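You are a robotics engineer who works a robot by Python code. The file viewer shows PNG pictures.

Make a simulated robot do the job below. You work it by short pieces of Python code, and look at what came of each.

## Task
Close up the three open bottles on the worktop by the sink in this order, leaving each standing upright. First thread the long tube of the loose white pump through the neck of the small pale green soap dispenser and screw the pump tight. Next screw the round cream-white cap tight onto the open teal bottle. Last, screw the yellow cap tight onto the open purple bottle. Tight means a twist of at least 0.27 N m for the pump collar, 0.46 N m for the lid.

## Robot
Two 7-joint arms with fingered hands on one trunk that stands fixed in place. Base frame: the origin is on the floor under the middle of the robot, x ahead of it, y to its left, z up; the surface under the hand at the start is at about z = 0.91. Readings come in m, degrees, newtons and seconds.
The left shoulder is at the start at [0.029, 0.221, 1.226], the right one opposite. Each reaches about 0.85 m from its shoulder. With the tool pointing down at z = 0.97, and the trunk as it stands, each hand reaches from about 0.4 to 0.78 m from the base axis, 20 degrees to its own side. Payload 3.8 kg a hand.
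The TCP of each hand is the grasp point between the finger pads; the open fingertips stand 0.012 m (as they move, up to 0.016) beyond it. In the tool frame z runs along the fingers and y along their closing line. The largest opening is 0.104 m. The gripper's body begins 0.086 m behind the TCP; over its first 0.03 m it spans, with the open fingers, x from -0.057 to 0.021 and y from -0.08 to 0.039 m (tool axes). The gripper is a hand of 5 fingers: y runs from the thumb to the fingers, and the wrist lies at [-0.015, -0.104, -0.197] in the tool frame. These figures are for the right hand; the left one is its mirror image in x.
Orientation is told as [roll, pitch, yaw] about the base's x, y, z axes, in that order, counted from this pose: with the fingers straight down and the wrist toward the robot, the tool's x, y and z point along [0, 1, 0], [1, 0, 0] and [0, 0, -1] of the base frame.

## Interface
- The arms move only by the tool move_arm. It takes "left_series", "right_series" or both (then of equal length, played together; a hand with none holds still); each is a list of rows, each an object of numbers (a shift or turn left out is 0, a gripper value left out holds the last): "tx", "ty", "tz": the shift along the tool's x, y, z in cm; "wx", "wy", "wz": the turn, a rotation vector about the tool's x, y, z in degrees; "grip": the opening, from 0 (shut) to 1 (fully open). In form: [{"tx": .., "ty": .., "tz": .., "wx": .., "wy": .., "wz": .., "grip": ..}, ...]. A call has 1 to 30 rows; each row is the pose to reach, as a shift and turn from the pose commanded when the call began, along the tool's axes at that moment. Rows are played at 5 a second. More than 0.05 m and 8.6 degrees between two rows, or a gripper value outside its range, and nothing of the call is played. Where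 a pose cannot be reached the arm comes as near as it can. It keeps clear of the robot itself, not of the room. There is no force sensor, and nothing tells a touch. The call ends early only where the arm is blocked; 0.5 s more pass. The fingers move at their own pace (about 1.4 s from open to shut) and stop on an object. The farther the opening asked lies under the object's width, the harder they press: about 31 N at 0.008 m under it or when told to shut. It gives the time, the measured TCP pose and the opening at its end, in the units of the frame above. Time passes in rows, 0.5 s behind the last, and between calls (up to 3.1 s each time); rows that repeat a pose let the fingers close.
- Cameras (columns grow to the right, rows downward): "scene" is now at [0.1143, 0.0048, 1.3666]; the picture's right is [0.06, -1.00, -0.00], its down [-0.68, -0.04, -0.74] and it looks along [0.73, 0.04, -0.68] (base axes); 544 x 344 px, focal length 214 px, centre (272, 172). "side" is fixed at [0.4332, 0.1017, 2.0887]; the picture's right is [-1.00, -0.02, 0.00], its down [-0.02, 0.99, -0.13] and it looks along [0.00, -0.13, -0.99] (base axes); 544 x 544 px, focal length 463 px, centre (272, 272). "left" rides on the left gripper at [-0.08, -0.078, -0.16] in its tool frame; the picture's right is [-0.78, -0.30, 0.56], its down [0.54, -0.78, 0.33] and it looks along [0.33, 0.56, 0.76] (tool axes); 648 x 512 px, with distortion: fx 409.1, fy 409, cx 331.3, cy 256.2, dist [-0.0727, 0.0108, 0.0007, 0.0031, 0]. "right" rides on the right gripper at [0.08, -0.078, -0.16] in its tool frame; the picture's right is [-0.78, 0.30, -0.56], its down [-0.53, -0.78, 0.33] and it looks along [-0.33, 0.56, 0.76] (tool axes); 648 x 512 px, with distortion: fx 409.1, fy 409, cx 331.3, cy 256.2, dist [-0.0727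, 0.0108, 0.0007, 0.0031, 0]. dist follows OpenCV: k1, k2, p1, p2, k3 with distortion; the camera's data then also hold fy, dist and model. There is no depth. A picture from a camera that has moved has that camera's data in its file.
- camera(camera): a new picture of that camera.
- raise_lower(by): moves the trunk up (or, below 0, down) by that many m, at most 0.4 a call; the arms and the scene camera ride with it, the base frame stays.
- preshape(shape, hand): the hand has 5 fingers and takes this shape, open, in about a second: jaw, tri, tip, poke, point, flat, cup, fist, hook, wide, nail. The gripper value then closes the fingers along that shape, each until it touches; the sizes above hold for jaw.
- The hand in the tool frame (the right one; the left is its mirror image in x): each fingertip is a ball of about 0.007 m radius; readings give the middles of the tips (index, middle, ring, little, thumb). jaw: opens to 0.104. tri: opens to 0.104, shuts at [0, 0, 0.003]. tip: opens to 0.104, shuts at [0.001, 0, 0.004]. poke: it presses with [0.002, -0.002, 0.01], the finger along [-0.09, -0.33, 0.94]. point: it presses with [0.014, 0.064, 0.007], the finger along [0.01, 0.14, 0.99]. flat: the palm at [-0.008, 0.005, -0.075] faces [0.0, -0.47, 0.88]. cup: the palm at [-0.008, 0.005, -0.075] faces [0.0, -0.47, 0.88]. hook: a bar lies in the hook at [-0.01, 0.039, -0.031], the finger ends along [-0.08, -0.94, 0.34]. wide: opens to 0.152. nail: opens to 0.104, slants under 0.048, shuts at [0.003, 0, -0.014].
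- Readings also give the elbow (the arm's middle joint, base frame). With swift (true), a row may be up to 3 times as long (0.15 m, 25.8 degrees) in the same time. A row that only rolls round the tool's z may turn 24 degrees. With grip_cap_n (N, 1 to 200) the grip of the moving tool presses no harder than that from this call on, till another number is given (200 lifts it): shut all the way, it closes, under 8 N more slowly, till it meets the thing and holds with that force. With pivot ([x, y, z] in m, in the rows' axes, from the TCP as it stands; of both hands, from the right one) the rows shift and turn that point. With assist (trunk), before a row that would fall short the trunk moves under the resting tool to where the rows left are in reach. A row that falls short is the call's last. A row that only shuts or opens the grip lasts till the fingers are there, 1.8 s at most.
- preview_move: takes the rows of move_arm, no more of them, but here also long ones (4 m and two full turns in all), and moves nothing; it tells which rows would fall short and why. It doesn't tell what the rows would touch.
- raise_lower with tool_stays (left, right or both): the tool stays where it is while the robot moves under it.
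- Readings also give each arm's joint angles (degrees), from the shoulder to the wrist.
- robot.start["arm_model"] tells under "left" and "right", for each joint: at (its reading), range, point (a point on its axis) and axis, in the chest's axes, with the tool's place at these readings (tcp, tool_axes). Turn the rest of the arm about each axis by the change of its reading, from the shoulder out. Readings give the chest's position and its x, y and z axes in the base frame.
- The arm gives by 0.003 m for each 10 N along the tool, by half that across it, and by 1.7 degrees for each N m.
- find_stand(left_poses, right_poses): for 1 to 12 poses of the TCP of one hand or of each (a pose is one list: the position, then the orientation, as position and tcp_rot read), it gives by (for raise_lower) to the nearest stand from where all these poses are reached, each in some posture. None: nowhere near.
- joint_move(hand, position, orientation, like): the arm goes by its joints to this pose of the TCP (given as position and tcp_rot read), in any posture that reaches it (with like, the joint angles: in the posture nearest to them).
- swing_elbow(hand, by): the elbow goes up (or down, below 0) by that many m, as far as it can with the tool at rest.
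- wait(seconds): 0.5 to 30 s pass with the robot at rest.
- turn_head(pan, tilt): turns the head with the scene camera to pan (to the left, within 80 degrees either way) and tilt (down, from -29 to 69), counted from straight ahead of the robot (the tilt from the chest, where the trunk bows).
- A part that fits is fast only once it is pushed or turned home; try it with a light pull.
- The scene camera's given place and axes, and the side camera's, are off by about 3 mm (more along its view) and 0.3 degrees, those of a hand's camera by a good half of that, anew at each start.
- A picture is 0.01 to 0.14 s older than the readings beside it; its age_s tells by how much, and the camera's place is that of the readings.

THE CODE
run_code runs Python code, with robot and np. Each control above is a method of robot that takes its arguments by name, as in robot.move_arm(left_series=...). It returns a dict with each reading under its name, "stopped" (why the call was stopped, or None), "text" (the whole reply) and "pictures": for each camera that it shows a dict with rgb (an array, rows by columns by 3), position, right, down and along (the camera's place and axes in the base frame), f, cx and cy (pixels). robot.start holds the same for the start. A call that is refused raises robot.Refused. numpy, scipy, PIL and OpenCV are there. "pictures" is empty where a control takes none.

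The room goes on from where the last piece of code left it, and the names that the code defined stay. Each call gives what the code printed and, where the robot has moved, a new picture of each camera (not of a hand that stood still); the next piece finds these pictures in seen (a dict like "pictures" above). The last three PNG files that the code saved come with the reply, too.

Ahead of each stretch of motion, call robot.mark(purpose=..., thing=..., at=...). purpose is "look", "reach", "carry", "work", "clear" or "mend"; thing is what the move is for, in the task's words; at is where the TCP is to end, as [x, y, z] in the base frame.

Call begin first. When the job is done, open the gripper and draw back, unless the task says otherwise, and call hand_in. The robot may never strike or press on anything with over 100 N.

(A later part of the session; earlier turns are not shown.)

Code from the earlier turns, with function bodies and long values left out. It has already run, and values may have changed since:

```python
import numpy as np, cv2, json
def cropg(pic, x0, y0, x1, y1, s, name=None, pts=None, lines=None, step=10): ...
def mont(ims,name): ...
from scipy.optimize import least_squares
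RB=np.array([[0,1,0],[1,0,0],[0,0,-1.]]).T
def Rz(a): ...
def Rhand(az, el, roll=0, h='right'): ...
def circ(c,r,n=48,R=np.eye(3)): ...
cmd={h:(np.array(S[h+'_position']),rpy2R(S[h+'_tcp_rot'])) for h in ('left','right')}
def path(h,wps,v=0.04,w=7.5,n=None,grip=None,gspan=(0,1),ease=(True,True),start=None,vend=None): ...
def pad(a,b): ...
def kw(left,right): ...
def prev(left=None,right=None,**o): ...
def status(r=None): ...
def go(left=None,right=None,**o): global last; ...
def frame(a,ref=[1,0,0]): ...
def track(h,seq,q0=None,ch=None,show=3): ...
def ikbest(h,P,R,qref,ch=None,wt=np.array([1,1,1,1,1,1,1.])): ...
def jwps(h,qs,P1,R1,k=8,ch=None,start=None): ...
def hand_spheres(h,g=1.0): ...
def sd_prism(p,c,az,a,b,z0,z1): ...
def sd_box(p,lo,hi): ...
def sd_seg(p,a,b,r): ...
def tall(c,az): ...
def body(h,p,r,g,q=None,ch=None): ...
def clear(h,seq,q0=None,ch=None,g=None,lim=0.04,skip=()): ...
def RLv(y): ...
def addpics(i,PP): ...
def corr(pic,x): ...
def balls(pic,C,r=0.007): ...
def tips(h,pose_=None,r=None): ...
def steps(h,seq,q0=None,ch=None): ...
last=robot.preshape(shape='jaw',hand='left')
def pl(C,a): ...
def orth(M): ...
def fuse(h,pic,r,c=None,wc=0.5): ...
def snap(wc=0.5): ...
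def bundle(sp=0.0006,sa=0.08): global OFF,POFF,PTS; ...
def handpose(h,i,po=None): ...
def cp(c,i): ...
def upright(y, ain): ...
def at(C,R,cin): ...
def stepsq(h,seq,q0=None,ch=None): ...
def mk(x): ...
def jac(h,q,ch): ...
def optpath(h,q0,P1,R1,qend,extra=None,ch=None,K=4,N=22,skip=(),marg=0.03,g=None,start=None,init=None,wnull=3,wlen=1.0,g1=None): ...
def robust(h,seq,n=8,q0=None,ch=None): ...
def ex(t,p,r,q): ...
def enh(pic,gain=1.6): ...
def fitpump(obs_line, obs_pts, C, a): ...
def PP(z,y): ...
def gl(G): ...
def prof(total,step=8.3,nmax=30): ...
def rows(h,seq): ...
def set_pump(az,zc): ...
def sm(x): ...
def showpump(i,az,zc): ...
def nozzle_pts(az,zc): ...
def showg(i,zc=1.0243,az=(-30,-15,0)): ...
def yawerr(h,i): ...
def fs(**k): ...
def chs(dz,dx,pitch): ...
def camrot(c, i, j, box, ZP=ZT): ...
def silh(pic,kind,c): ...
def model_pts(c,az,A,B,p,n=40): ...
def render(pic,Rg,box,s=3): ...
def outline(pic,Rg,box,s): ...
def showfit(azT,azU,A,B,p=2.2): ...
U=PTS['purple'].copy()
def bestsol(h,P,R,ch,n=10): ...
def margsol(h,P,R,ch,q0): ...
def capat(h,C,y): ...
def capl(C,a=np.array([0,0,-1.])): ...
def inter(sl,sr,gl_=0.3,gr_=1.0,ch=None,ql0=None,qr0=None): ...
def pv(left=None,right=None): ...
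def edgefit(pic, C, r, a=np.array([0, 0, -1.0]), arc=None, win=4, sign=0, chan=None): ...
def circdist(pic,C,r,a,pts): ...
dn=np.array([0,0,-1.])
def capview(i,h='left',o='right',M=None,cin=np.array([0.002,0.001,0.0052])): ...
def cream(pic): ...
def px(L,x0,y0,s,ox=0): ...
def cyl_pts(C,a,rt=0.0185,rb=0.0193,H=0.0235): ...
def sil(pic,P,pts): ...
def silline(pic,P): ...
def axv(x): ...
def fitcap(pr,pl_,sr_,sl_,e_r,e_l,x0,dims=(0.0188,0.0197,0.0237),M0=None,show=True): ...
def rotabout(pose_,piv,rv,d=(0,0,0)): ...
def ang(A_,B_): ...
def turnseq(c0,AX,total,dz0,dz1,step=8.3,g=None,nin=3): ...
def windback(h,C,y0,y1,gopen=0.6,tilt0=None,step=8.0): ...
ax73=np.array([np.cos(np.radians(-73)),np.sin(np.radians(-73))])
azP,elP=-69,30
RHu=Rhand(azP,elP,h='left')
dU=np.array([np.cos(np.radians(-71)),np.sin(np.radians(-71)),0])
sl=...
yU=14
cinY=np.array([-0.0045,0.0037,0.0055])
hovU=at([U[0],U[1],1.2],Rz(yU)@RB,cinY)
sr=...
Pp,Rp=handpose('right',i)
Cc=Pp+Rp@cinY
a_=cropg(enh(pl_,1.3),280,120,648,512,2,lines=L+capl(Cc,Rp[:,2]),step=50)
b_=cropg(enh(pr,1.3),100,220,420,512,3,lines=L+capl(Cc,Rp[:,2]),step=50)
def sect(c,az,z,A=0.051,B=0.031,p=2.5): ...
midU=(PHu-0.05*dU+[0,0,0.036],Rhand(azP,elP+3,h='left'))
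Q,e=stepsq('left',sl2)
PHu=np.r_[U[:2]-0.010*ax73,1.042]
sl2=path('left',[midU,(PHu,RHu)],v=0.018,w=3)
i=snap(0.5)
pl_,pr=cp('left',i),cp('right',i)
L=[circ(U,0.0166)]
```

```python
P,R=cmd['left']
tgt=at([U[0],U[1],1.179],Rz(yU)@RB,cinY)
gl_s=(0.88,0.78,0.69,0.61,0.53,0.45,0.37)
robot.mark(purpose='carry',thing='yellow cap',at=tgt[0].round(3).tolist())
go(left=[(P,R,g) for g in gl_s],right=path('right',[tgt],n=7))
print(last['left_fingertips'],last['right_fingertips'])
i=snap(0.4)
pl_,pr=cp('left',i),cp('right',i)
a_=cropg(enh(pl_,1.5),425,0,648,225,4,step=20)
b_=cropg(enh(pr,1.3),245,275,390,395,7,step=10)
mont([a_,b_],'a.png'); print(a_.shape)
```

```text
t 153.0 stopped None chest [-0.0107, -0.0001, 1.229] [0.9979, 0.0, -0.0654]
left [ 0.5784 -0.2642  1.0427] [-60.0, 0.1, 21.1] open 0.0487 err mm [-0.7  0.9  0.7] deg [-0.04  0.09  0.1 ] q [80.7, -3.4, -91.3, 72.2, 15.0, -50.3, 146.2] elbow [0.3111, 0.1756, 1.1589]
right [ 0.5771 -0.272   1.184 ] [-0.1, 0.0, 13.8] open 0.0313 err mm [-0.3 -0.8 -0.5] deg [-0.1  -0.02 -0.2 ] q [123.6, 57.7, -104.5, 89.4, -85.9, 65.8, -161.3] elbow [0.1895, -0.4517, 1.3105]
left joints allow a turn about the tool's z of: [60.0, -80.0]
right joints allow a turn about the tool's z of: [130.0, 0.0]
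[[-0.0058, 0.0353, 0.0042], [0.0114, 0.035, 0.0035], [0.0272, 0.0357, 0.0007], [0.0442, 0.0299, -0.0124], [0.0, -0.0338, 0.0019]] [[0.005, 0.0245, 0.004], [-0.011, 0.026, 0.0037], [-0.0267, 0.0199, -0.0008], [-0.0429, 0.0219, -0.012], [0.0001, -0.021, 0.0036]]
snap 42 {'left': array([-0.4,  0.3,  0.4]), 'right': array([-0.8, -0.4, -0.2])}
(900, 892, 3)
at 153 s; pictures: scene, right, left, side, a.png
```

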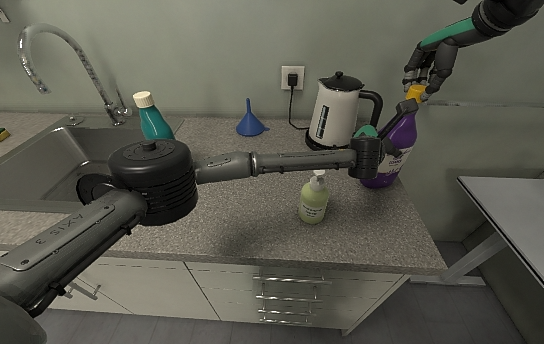

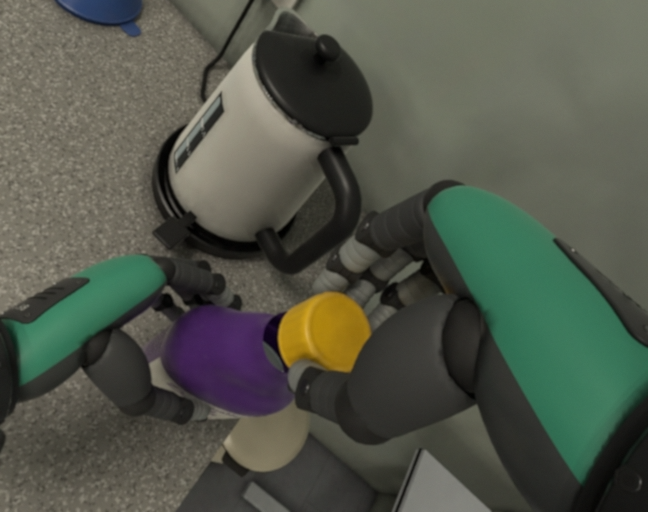

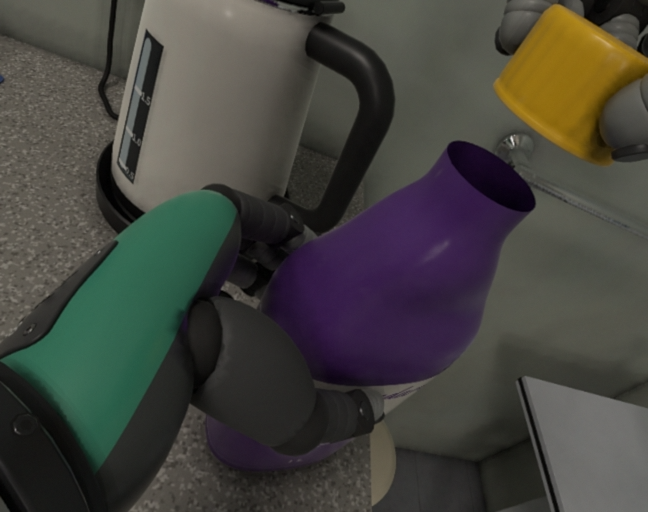

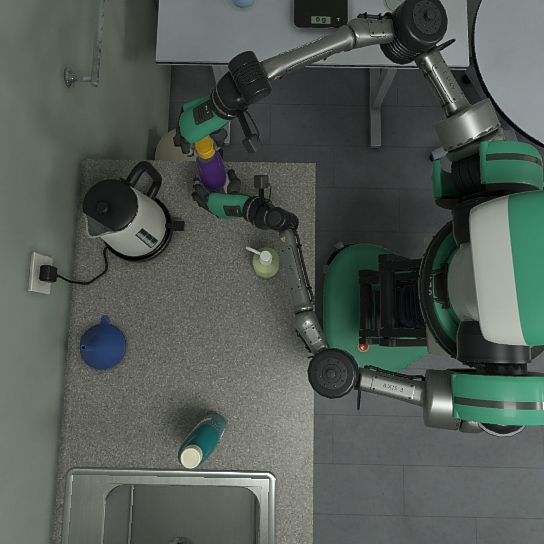

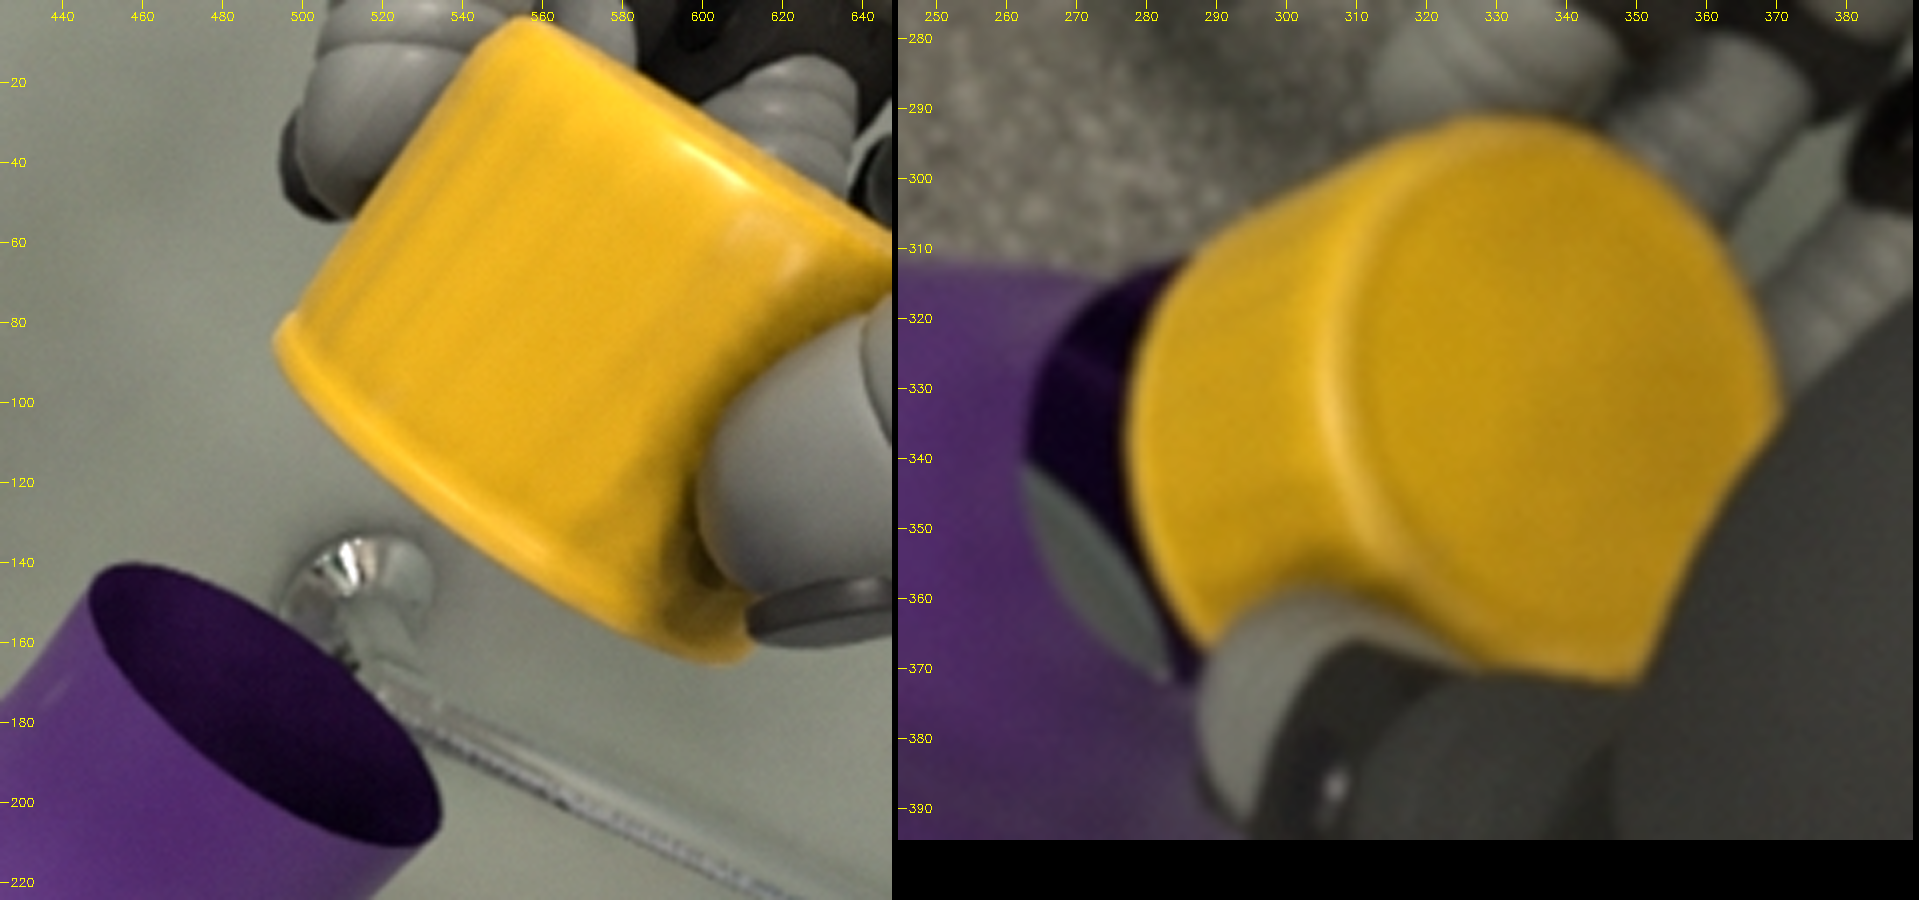

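```python
sh=px([(525,15),(485,32),(420,118),(330,258),(273,340),(295,390),(370,465),(470,545),(570,610),(650,650),(715,665),(750,652),(600,50),(700,108),(800,170),(885,228)],425,0,4)
sc=px([(1510,115),(1600,132),(1680,190),(1742,275),(1782,390),(1400,138),(1290,195),(1200,252),(1145,330),(1124,440),(1145,545),(1195,635),(1630,686)],245,275,7,898)
eh=px([(135,563),(92,585),(105,650),(165,730),(250,800),(340,842),(410,846),(442,812),(420,750),(365,688),(290,625),(205,580)],425,0,4)
ec=px([(1170,260),(1100,288),(1048,345),(1024,430),(1030,520),(1065,600),(1120,660)],245,275,7,898)
for dims in ((0.0188,0.0197,0.0237),(0.0192,0.0201,0.0239)):
    Ct,at_,M5,B=fitcap(pl_,pr,sh,sc,eh,ec,np.r_[U[0],U[1],1.179,0.0,0.0],dims=dims,M0=U)
Pp,Rp=handpose('right',i); print('cap in tool',Rp.T@(Ct-Pp),Rp.T@at_)
# mouth with free tilt and radius
s2=least_squares(lambda x:np.r_[circdist(pl_,x[:3],x[5],axv(x[3:5]),eh),circdist(pr,x[:3],x[5],axv(x[3:5]),ec)],np.r_[M5,0,0,0.0166],x_scale=[1e-3]*3+[.05,.05,1e-3]); print(s2.x.round(4),s2.fun.round(1))
P=cyl_pts(Ct,at_,*dims)
mont([cropg(enh(pl_,1.5),425,0,648,225,4,lines=[silline(pl_,P),circ(M5,0.0166),circ(B,0.02,48,frame(at_,[1,0,0.]))],step=20),cropg(enh(pr,1.3),245,275,390,395,7,lines=[silline(pr,P),circ(M5,0.0166),circ(B,0.02,48,frame(at_,[1,0,0.]))],step=20)],'a.png')
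print(pl_['position']-M5,pr['position']-M5)
```

```text
cap [ 0.5801 -0.2753  1.1785] tilt 1.9 axis [ 0.01  -0.032 -0.999] rms 1.28
mouth [ 0.582  -0.2735  1.1433] 0.9
bottom centre rel mouth mm [-1.8 -2.2 23.4]
cap [ 0.5802 -0.2757  1.1785] tilt 1.6 axis [ 0.002 -0.027 -1.   ] rms 0.7
mouth [ 0.582  -0.2735  1.1433] 0.9
bottom centre rel mouth mm [-1.7 -2.5 23.3]
cap in tool [-0.0049  0.0026  0.0058] [-0.0256 -0.0058  0.9997]
[ 0.5828 -0.2741  1.1429  0.0145 -0.0067  0.017 ] [-0.1  0.3  0.7 -0.1 -0.7 -0.3  0.7 -0.4 -0.4  0.5  0.1  0.2 -0.3 -0.4
 -0.5  0.2  0.3  0.1 -0.3]
[-0.1115  0.0734  0.0505] [-0.0989  0.0606  0.1991]
at 153 s; pictures: a.png
```

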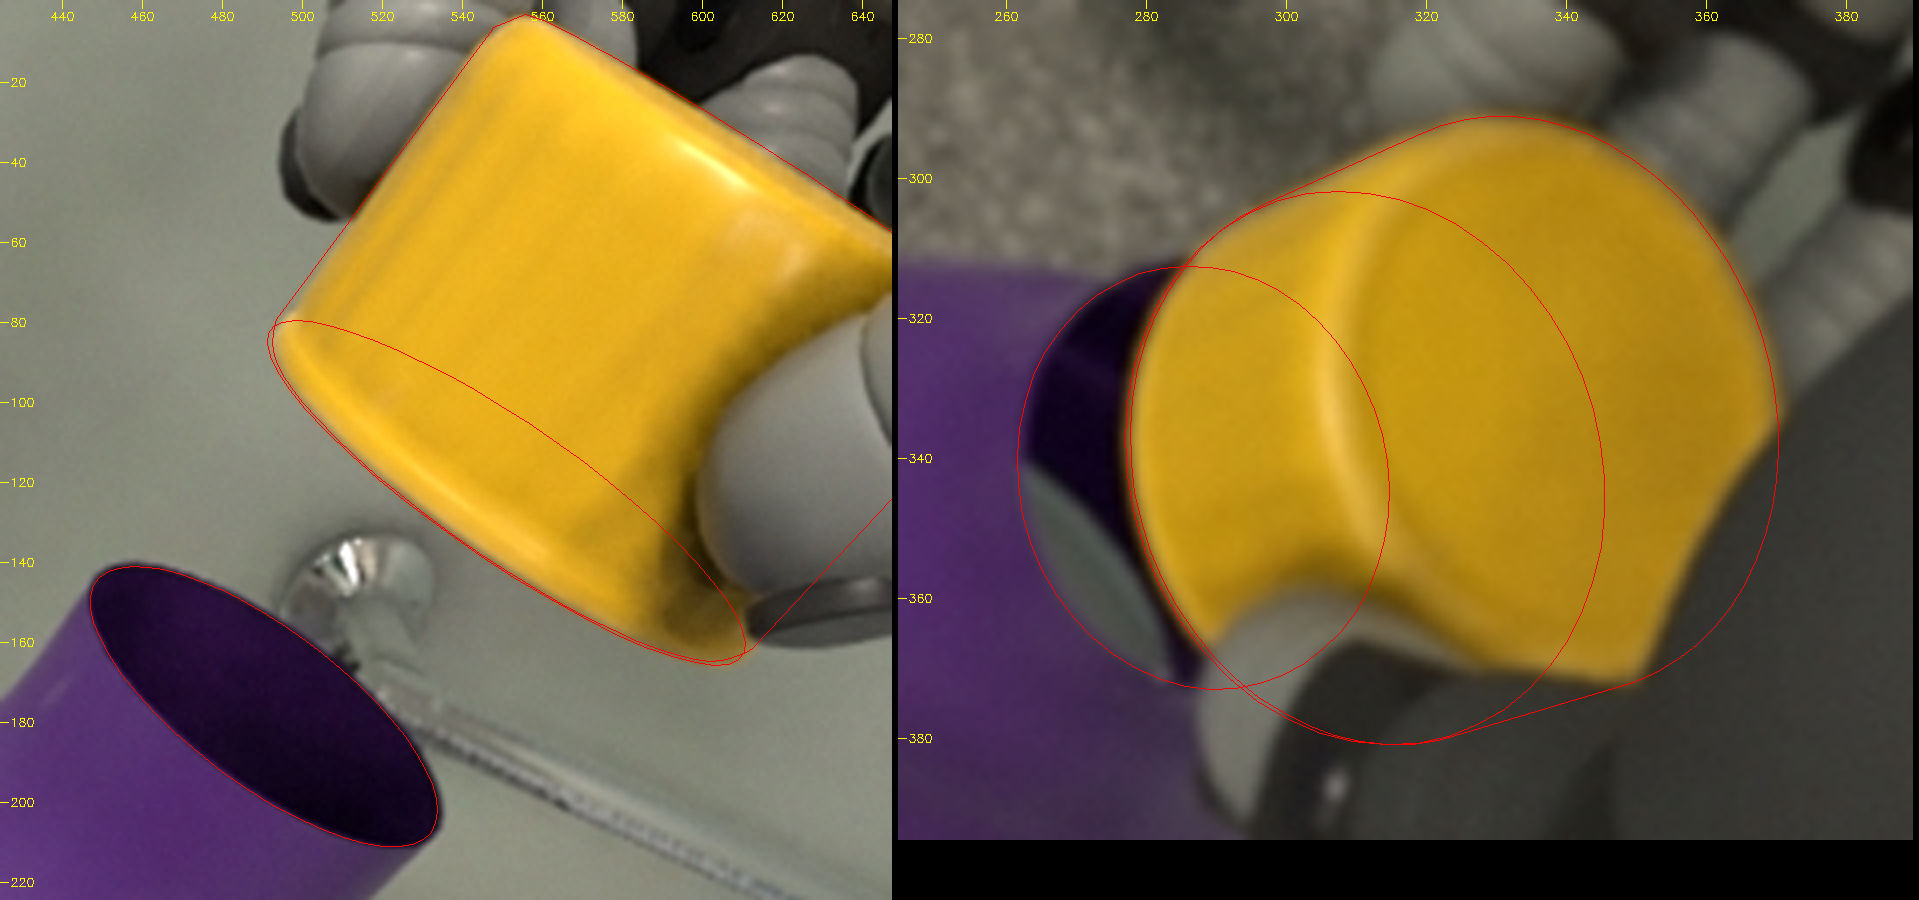

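```python
MU=np.array([0.5823,-0.2737,1.1432])
c0=cmd['right']; a_est=at_*0.7+dn*0.3; a_est/=np.linalg.norm(a_est)
def cap_pose(off,h,tilt,u):
    # commanded pose with the cap's bottom centre at MU+off*u+h, its top leaning toward u
    a=dn*np.cos(np.radians(tilt))-u*np.sin(np.radians(tilt)); k=np.cross(a_est,a); rv=k/np.linalg.norm(k)*np.arcsin(np.linalg.norm(k))
    return rotabout(c0,B,rv,MU+u*off+[0,0,h]-B)
for azu in (147,-33):
    u=np.array([np.cos(np.radians(azu)),np.sin(np.radians(azu)),0])
    keys=[(0.0008,0.0222,1.5),(0.0018,0.0195,4.5),(0.0022,0.0165,6.5),(0.0021,0.0143,7),(0.0004,0.0136,7),(-0.0012,0.0128,6),(-0.0011,0.0115,4),(-0.0005,0.0103,1.8),(0.0,0.0095,0.3)]
    sr=[(*cap_pose(o_,h_,t_,u),None) for o_,h_,t_ in keys]
    Q,e=stepsq('right',sr); print(azu,Q.round(0)[[0,4,-1]],e); inter([(*cmd['left'],None)],sr,0.4,0.3); print(pv(None,sr))
```

```text
147 [[ 124.   58. -104.   89.  -86.   66. -161.]
 [ 124.   60. -106.   97.  -94.   61. -157.]
 [ 122.   58. -105.   90.  -86.   64. -161.]] 0.00018704113377504731
hand to hand (0.064, 3, 'cam', 'thumb') steps 0.0 4.0 err 0.0 0.0002 [ 81.  -3. -91.  72.  15. -50. 146.] [ 122.   58. -105.   90.  -86.   64. -161.]
['every row is in reach']
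-33 [[ 124.   58. -104.   89.  -86.   66. -161.]
 [ 121.   54. -103.   81.  -78.   68. -166.]
 [ 122.   58. -105.   89.  -85.   64. -161.]] 0.00014798179419721086
hand to hand (0.075, 8, 'cam', 'thumb') steps 0.0 3.0 err 0.0 0.0001 [ 81.  -3. -91.  72.  15. -50. 146.] [ 122.   58. -105.   89.  -85.   64. -161.]
['every row is in reach']
at 153 s; pictures: scene, side
```

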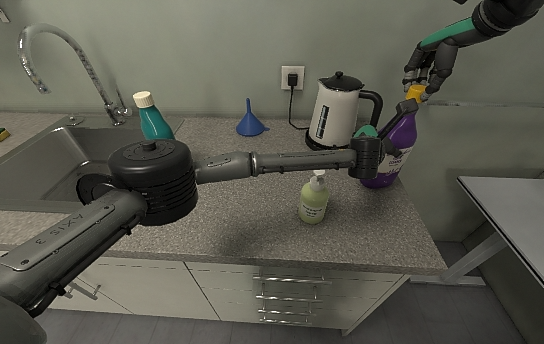

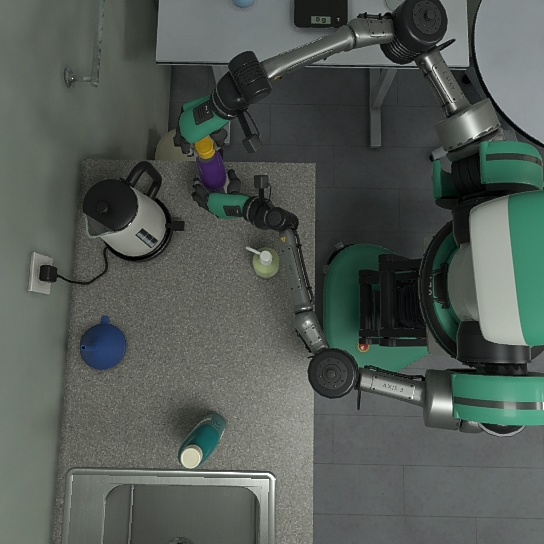

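```python
u=np.array([np.cos(np.radians(147)),np.sin(np.radians(147)),0])
K=np.array(keys); tt=np.linspace(0,len(K)-1,12)
sr=[(*cap_pose(*[np.interp(t,np.arange(len(K)),K[:,j]) for j in range(3)],u),None) for t in tt]
robot.mark(purpose='carry',thing='yellow cap',at=sr[-1][0].round(3).tolist())
go(right=sr)
print(last['right_fingertips'])
i=snap(0.3)
pl_,pr=cp('left',i),cp('right',i)
Bp=MU+[0,0,0.0095]; P=cyl_pts(Bp-dn*0.01195,dn,0.0192,0.0201,0.0239)
a_=cropg(enh(pl_,1.5),425,0,648,225,4,step=20,lines=[silline(pl_,P),circ(MU,0.0168)])
b_=cropg(enh(pr,1.3),245,275,390,395,7,step=10,lines=[silline(pr,P),circ(MU,0.0168)])
mont([a_,b_],'a.png')
```

```text
t 155.9 stopped None chest [-0.0106, -0.0002, 1.229] [0.9978, 0.0, -0.0655]
left [ 0.5785 -0.2643  1.0427] [-60.0, 0.1, 21.2] open 0.047 err mm [-0.6  0.8  0.7] deg [-0.04  0.09  0.2 ] q [80.7, -3.4, -91.3, 72.1, 15.0, -50.4, 146.2] elbow [0.3111, 0.1756, 1.1589]
right [ 0.5793 -0.2701  1.17  ] [0.7, -0.4, 14.2] open 0.0307 err mm [-0.  -1.  -0.7] deg [-0.15 -0.06  0.2 ] q [121.7, 58.3, -104.3, 90.0, -86.3, 63.8, -161.2] elbow [0.1901, -0.4527, 1.3044]
right joints allow a turn about the tool's z of: [130.0, 0.0]
[[0.0067, 0.0246, 0.0042], [-0.0093, 0.0252, 0.0043], [-0.0267, 0.0199, -0.0008], [-0.0429, 0.0219, -0.012], [-0.0005, -0.0205, 0.0023]]
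snap 43 {'left': array([-0.3,  0.3,  0.5]), 'right': array([-0.1, -0.1, -0.8])}
at 156 s; pictures: scene, right, side, a.png
```

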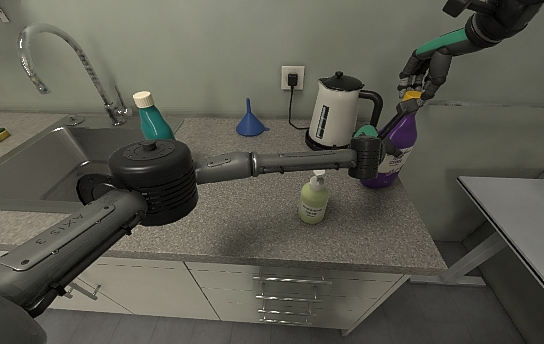

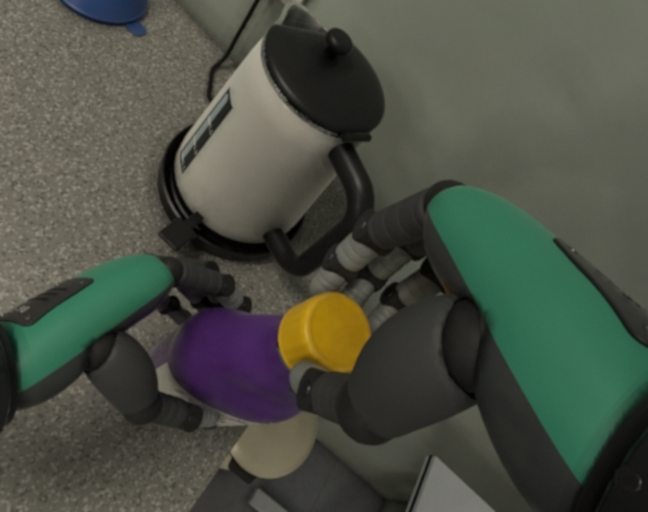

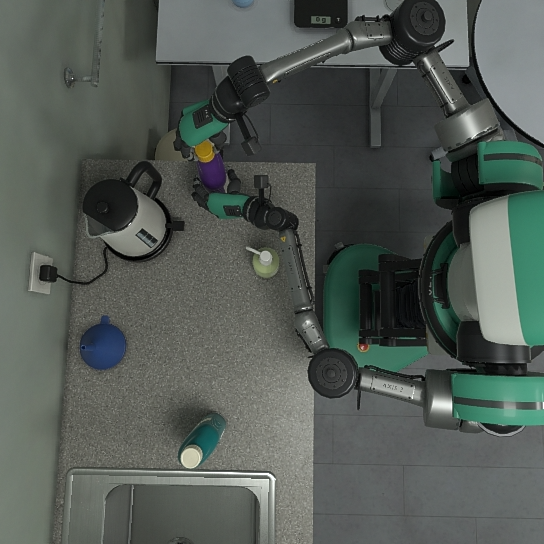

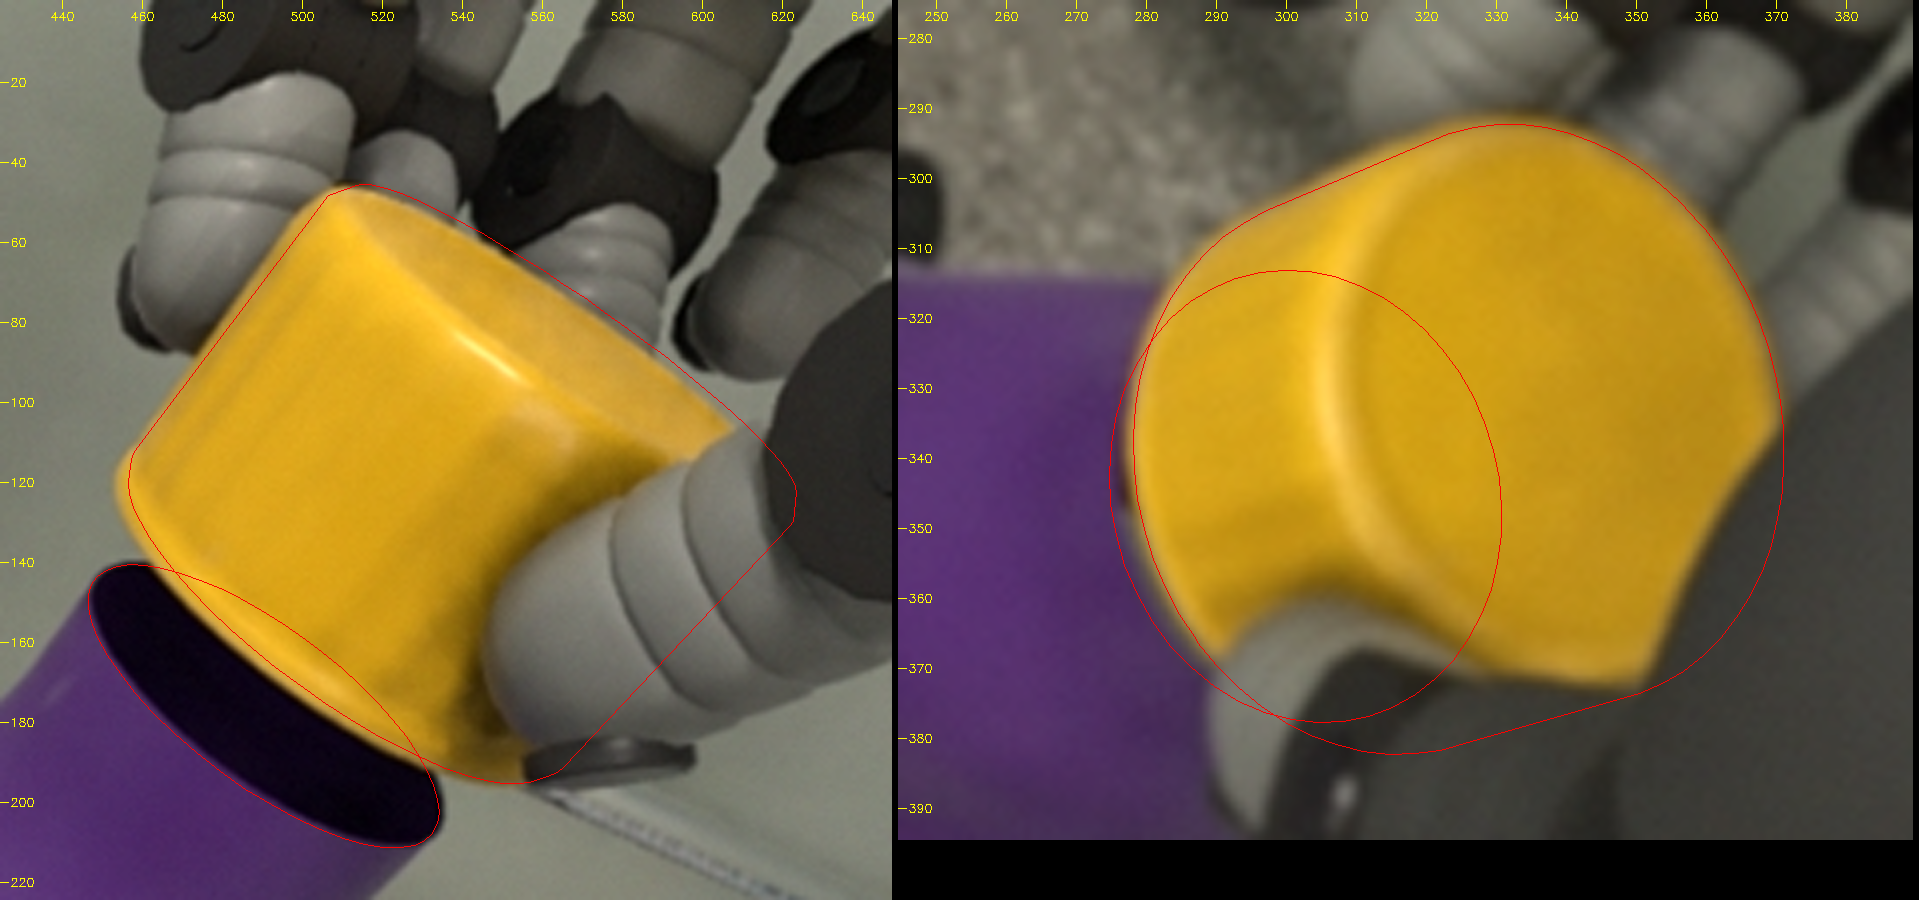

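```python
P,R=cmd['right']; tgt=(P+[-0.0002,-0.0002,-0.0135],R)
robot.mark(purpose='carry',thing='yellow cap',at=tgt[0].round(3).tolist())
go(right=path('right',[tgt],n=6))
print(last['right_fingertips'])
i=snap(0.3)
pl_,pr=cp('left',i),cp('right',i)
Bp=MU+[0,0,-0.0032]; P=cyl_pts(Bp-dn*0.01195,dn,0.0192,0.0201,0.0239)
a_=cropg(enh(pl_,1.5),410,40,630,250,4,step=20,lines=[silline(pl_,P)])
b_=cropg(enh(pr,1.3),245,275,390,395,7,step=10,lines=[silline(pr,P)])
mont([a_,b_],'a.png')
```

```text
t 157.3 stopped None chest [-0.0107, -0.0003, 1.229] [0.9979, 0.0, -0.0654]
left [ 0.5784 -0.264   1.0426] [-60.0, 0.1, 21.2] open 0.047 err mm [-0.7  1.1  0.6] deg [-0.04  0.09  0.2 ] q [80.7, -3.4, -91.3, 72.2, 15.0, -50.4, 146.2] elbow [0.3111, 0.1756, 1.1589]
right [ 0.5785 -0.2705  1.1572] [0.7, -0.5, 14.2] open 0.0317 err mm [-0.6 -1.2  0. ] deg [-0.12 -0.16  0.2 ] q [120.7, 59.0, -104.6, 91.1, -87.3, 62.4, -160.7] elbow [0.1861, -0.4539, 1.2997]
right joints allow a turn about the tool's z of: [140.0, 0.0]
[[0.0059, 0.0238, 0.0036], [-0.0104, 0.0257, 0.0038], [-0.0267, 0.0199, -0.0008], [-0.0429, 0.0219, -0.012], [0.0014, -0.0212, 0.0026]]
snap 44 {'left': array([-0.4,  0.5,  0.5]), 'right': array([-0.2, -0.2,  0.2])}
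at 157 s; pictures: scene, right, side, a.png
```

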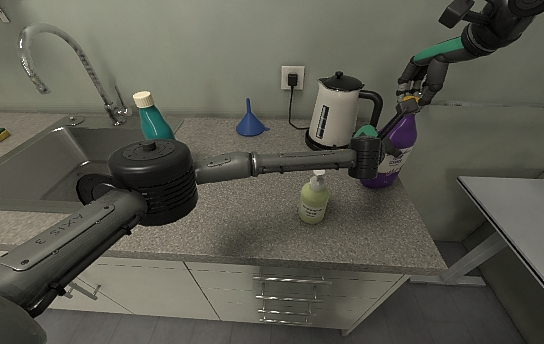

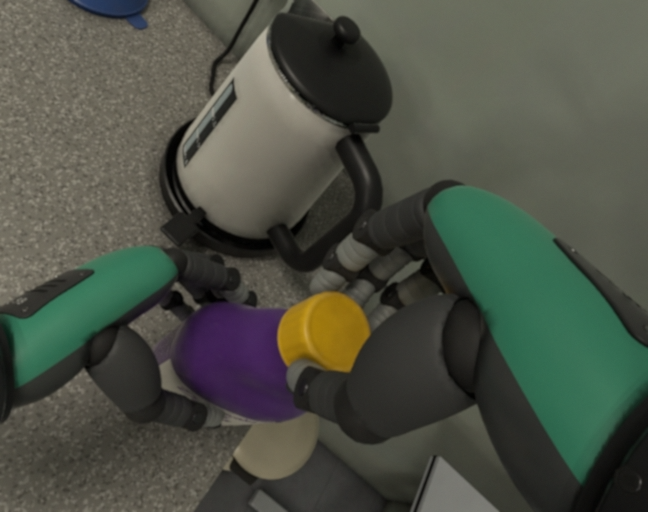

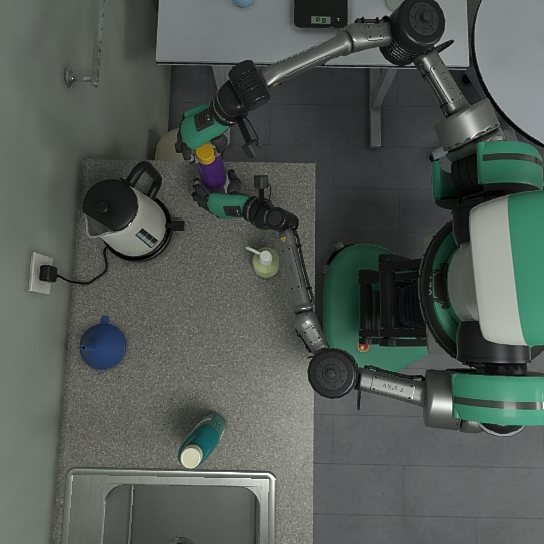

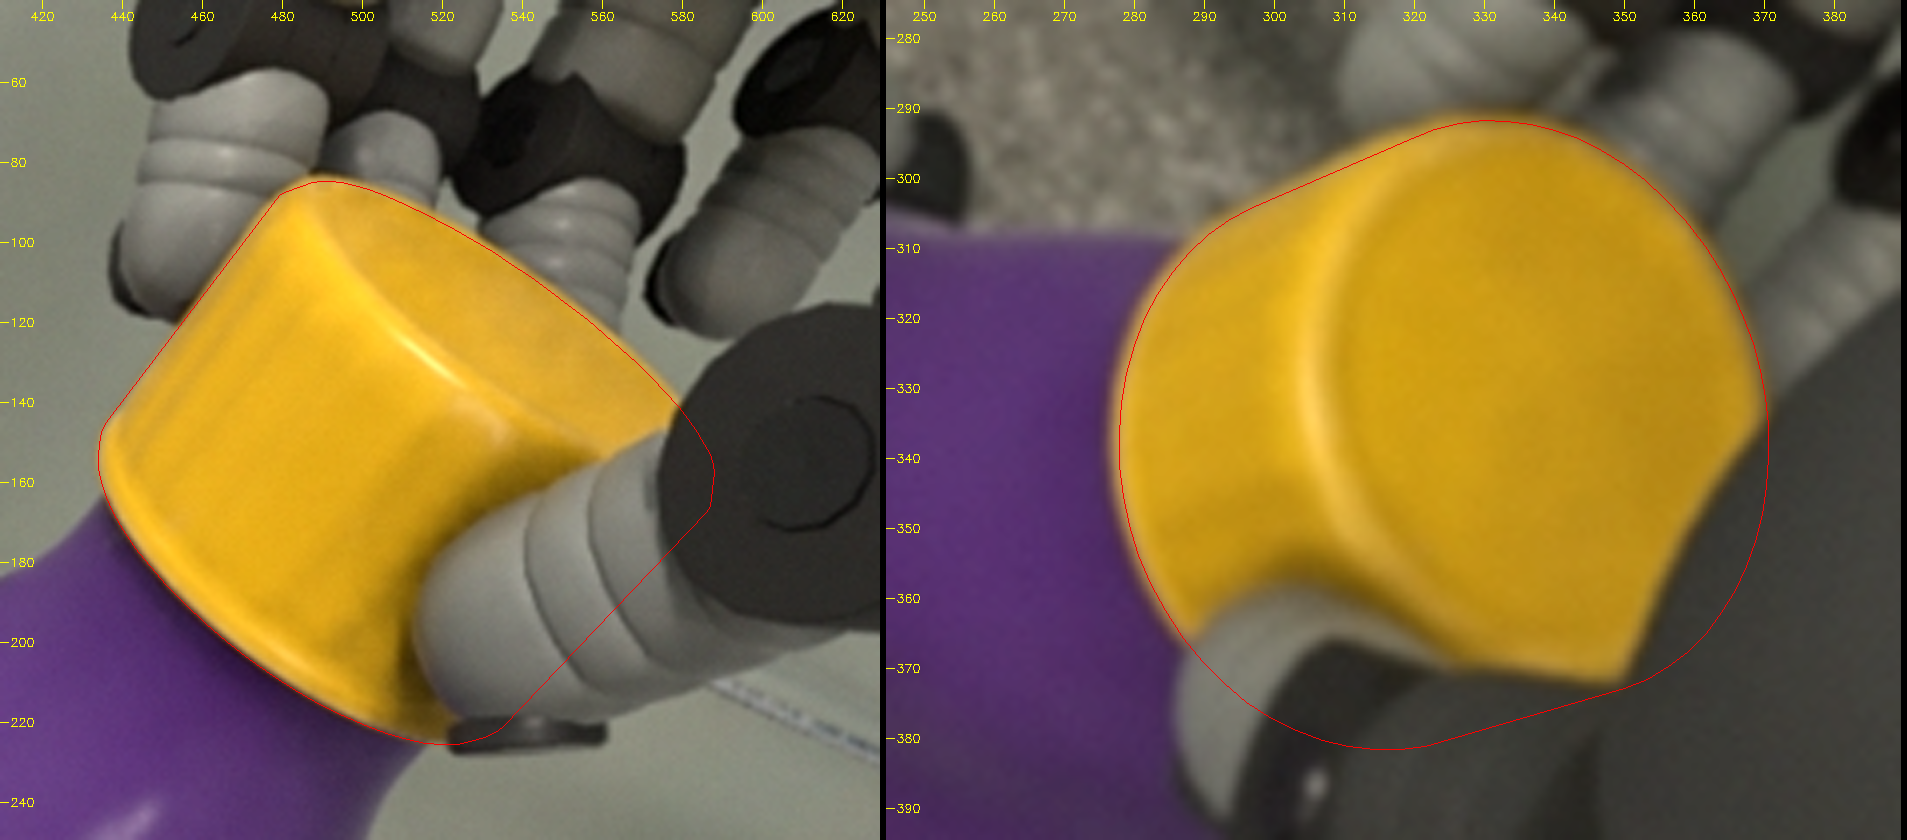

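```python
AXu=np.array([0.5826,-0.2732,1.15])
c0=cmd['right']
sr=turnseq(c0,AXu,-110,-0.0012,-0.0025)
robust('right',sr); t_=pv(None,sr); print(t_); assert t_[0].startswith('every row')
robot.mark(purpose='work',thing='yellow cap',at=sr[-1][0].round(3).tolist())
go(right=sr)
print(last['right_fingertips'])
i=snap(0.3); print(yawerr('right',i),yawerr('left',i))
mont([cropg(enh(cp('left',j),1.5),410,40,630,250,4,step=20,lines=[silline(cp('left',j),P)]) for j in (i-1,i)],'a.png')
```

```text
perturbed (max step, j5 end) [(10, -95), (10, -96), (10, -95), (10, -96), (10, -96), (10, -95), (10, -95), (10, -96)]
['every row is in reach']
t 160.9 stopped None chest [-0.0111, -0.0, 1.2285] [0.9979, -0.0001, -0.0654]
left [ 0.5782 -0.264   1.0427] [-60.0, 0.1, 21.1] open 0.0469 err mm [-0.9  1.1  0.7] deg [-0.04  0.09  0.1 ] q [80.7, -3.4, -91.3, 72.2, 15.1, -50.4, 146.1] elbow [0.3111, 0.1756, 1.1589]
right [ 0.5858 -0.2717  1.1555] [1.1, -0.5, -95.7] open 0.0317 err mm [-1.6 -0.4  0.8] deg [-0.15 -0.23  0.3 ] q [121.0, 23.0, -117.7, 60.3, -92.4, 109.9, -58.6] elbow [0.2845, -0.3089, 1.3405]
right joints allow a turn about the tool's z of: [20.0, -110.0]
[[0.0058, 0.0238, 0.0028], [-0.0104, 0.0257, 0.0038], [-0.0267, 0.0199, -0.0008], [-0.0429, 0.0219, -0.012], [0.0016, -0.022, 0.003]]
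snap 45 {'left': array([-0.5,  0.5,  0.5]), 'right': array([-0.8, -0.6,  1.1])}
[-0.114  -0.2499  0.2872] [-0.0253  0.1896  0.123 ]
at 161 s; pictures: scene, right, side, a.png
```

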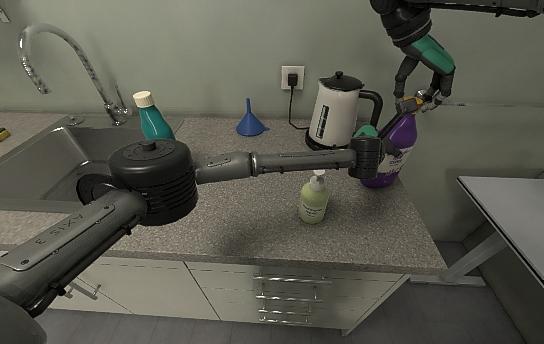

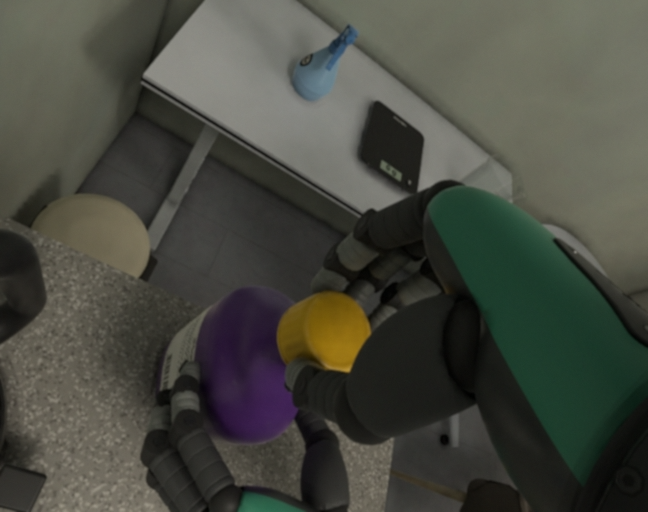

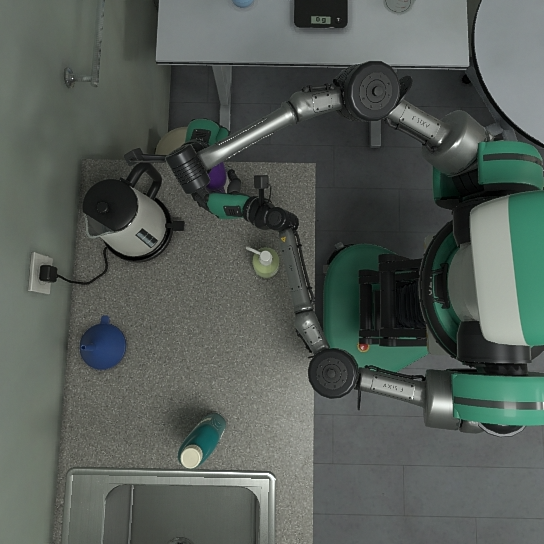

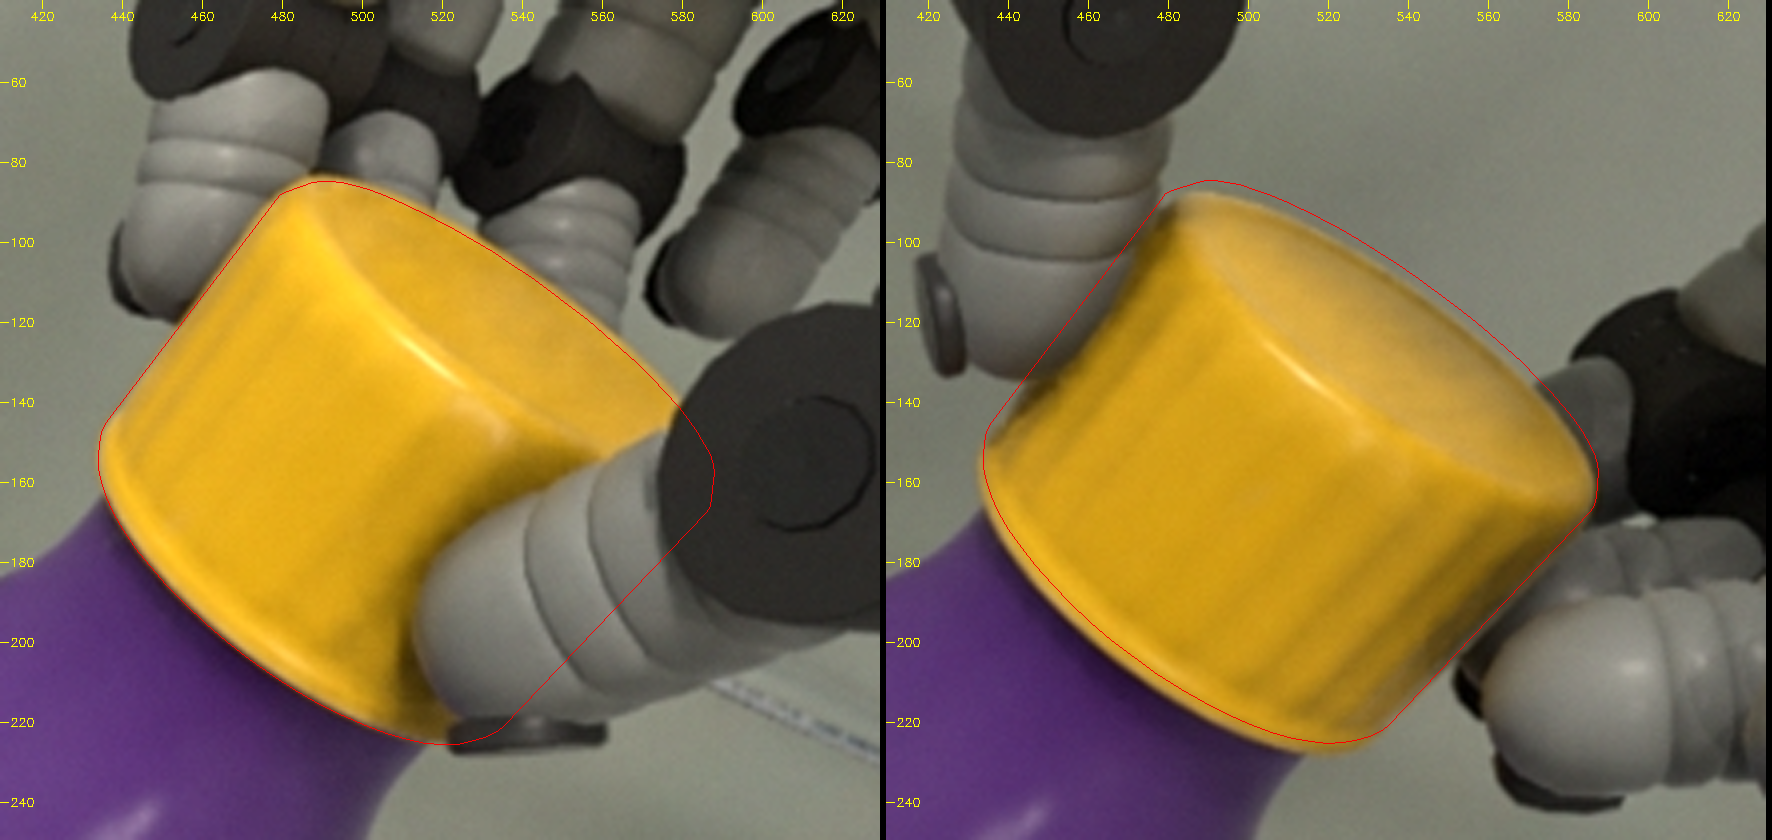

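```python
sr=windback('right',[AXu[0],AXu[1],1.1507],-96,14)
robust('right',sr); t_=pv(None,sr); print(t_); assert t_[0].startswith('every row')
inter([(*cmd['left'],None)],sr,0.4,0.6)
robot.mark(purpose='work',thing='yellow cap',at=sr[-1][0].round(3).tolist())
go(right=sr)
i0=snap(0.3); print(yawerr('right',i0),yawerr('left',i0))
Pq,Rq=cmd['right']
s2=[(Pq,Rq,0.18)]+turnseq((Pq,Rq),AXu,-110,-0.0005,-0.0018)
t_=pv(None,s2); print(t_); assert t_[0].startswith('every row')
robot.mark(purpose='work',thing='yellow cap',at=s2[-1][0].round(3).tolist())
go(right=s2)
print(last['right_fingertips'])
i=snap(0.3); print(yawerr('right',i),yawerr('left',i))
mont([cropg(enh(cp('left',j),1.5),410,40,630,250,4,step=20,lines=[silline(cp('left',j),P)]) for j in (i0,i)],'a.png')
```

```text
perturbed (max step, j5 end) [(10, -85), (10, -85), (10, -86), (10, -86), (10, -84), (10, -85), (10, -85), (10, -85)]
['every row is in reach']
hand to hand (0.049, 3, 'palm', 'thumb') steps 0.0 11.0 err 0.0 0.0001 [ 81.  -3. -91.  72.  15. -50. 146.] [ 124.   58. -110.   90.  -86.   61. -161.]
t 166.1 stopped None chest [-0.0111, 0.0002, 1.2294] [0.9978, 0.0, -0.0663]
left [ 0.5785 -0.2644  1.0426] [-60.0, 0.1, 21.2] open 0.0469 err mm [-0.6  0.7  0.6] deg [-0.04  0.09  0.2 ] q [80.8, -3.4, -91.2, 72.2, 15.1, -50.5, 146.1] elbow [0.3142, 0.1741, 1.1607]
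right [ 0.58   -0.2722  1.1538] [-0.1, -0.1, 14.0] open 0.0601 err mm [-1.5 -0.3 -0.9] deg [-0.07 -0.12 -0.  ] q [124.4, 57.9, -110.0, 90.8, -85.9, 60.9, -160.6] elbow [0.1866, -0.4519, 1.3097]
right joints allow a turn about the tool's z of: [140.0, 0.0]
snap 46 {'left': array([-0.3,  0.2,  0.5]), 'right': array([-1.1,  0.5, -0.2])}
[-0.0791 -0.1121 -0.0202] [-0.0251  0.1896  0.1889]
['every row is in reach']
t 170.8 stopped None chest [-0.0119, 0.0009, 1.2317] [0.998, 0.0, -0.0638]
left [ 0.5778 -0.2655  1.0425] [-60.0, -0.1, 21.0] open 0.0457 err mm [-1.3 -0.4  0.5] deg [ 0.04 -0.09 -0.  ] q [80.5, -3.4, -91.4, 72.1, 14.7, -50.2, 146.2] elbow [0.3108, 0.1743, 1.1596]
right [ 0.5835 -0.2729  1.1535] [0.3, 0.1, -96.1] open 0.0278 err mm [-0.7 -0.3  0.6] deg [ 0.07 -0.31 -0.1 ] q [119.8, 23.7, -116.3, 60.3, -93.0, 110.7, -58.5] elbow [0.2833, -0.3143, 1.343]
right joints allow a turn about the tool's z of: [20.0, -110.0]
[[0.0069, 0.0222, 0.0052], [-0.0106, 0.0237, 0.0038], [-0.027, 0.0181, 0.0012], [-0.0423, 0.0189, -0.0114], [0.0015, -0.0205, 0.0019]]
snap 47 {'left': array([-0.4, -0.5,  0.6]), 'right': array([-0.4, -0.6,  0. ])}
[ 0.0373 -0.2669 -0.1453] [ 0.0632 -0.0134  0.0255]
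at 171 s; pictures: scene, right, side, a.png
```

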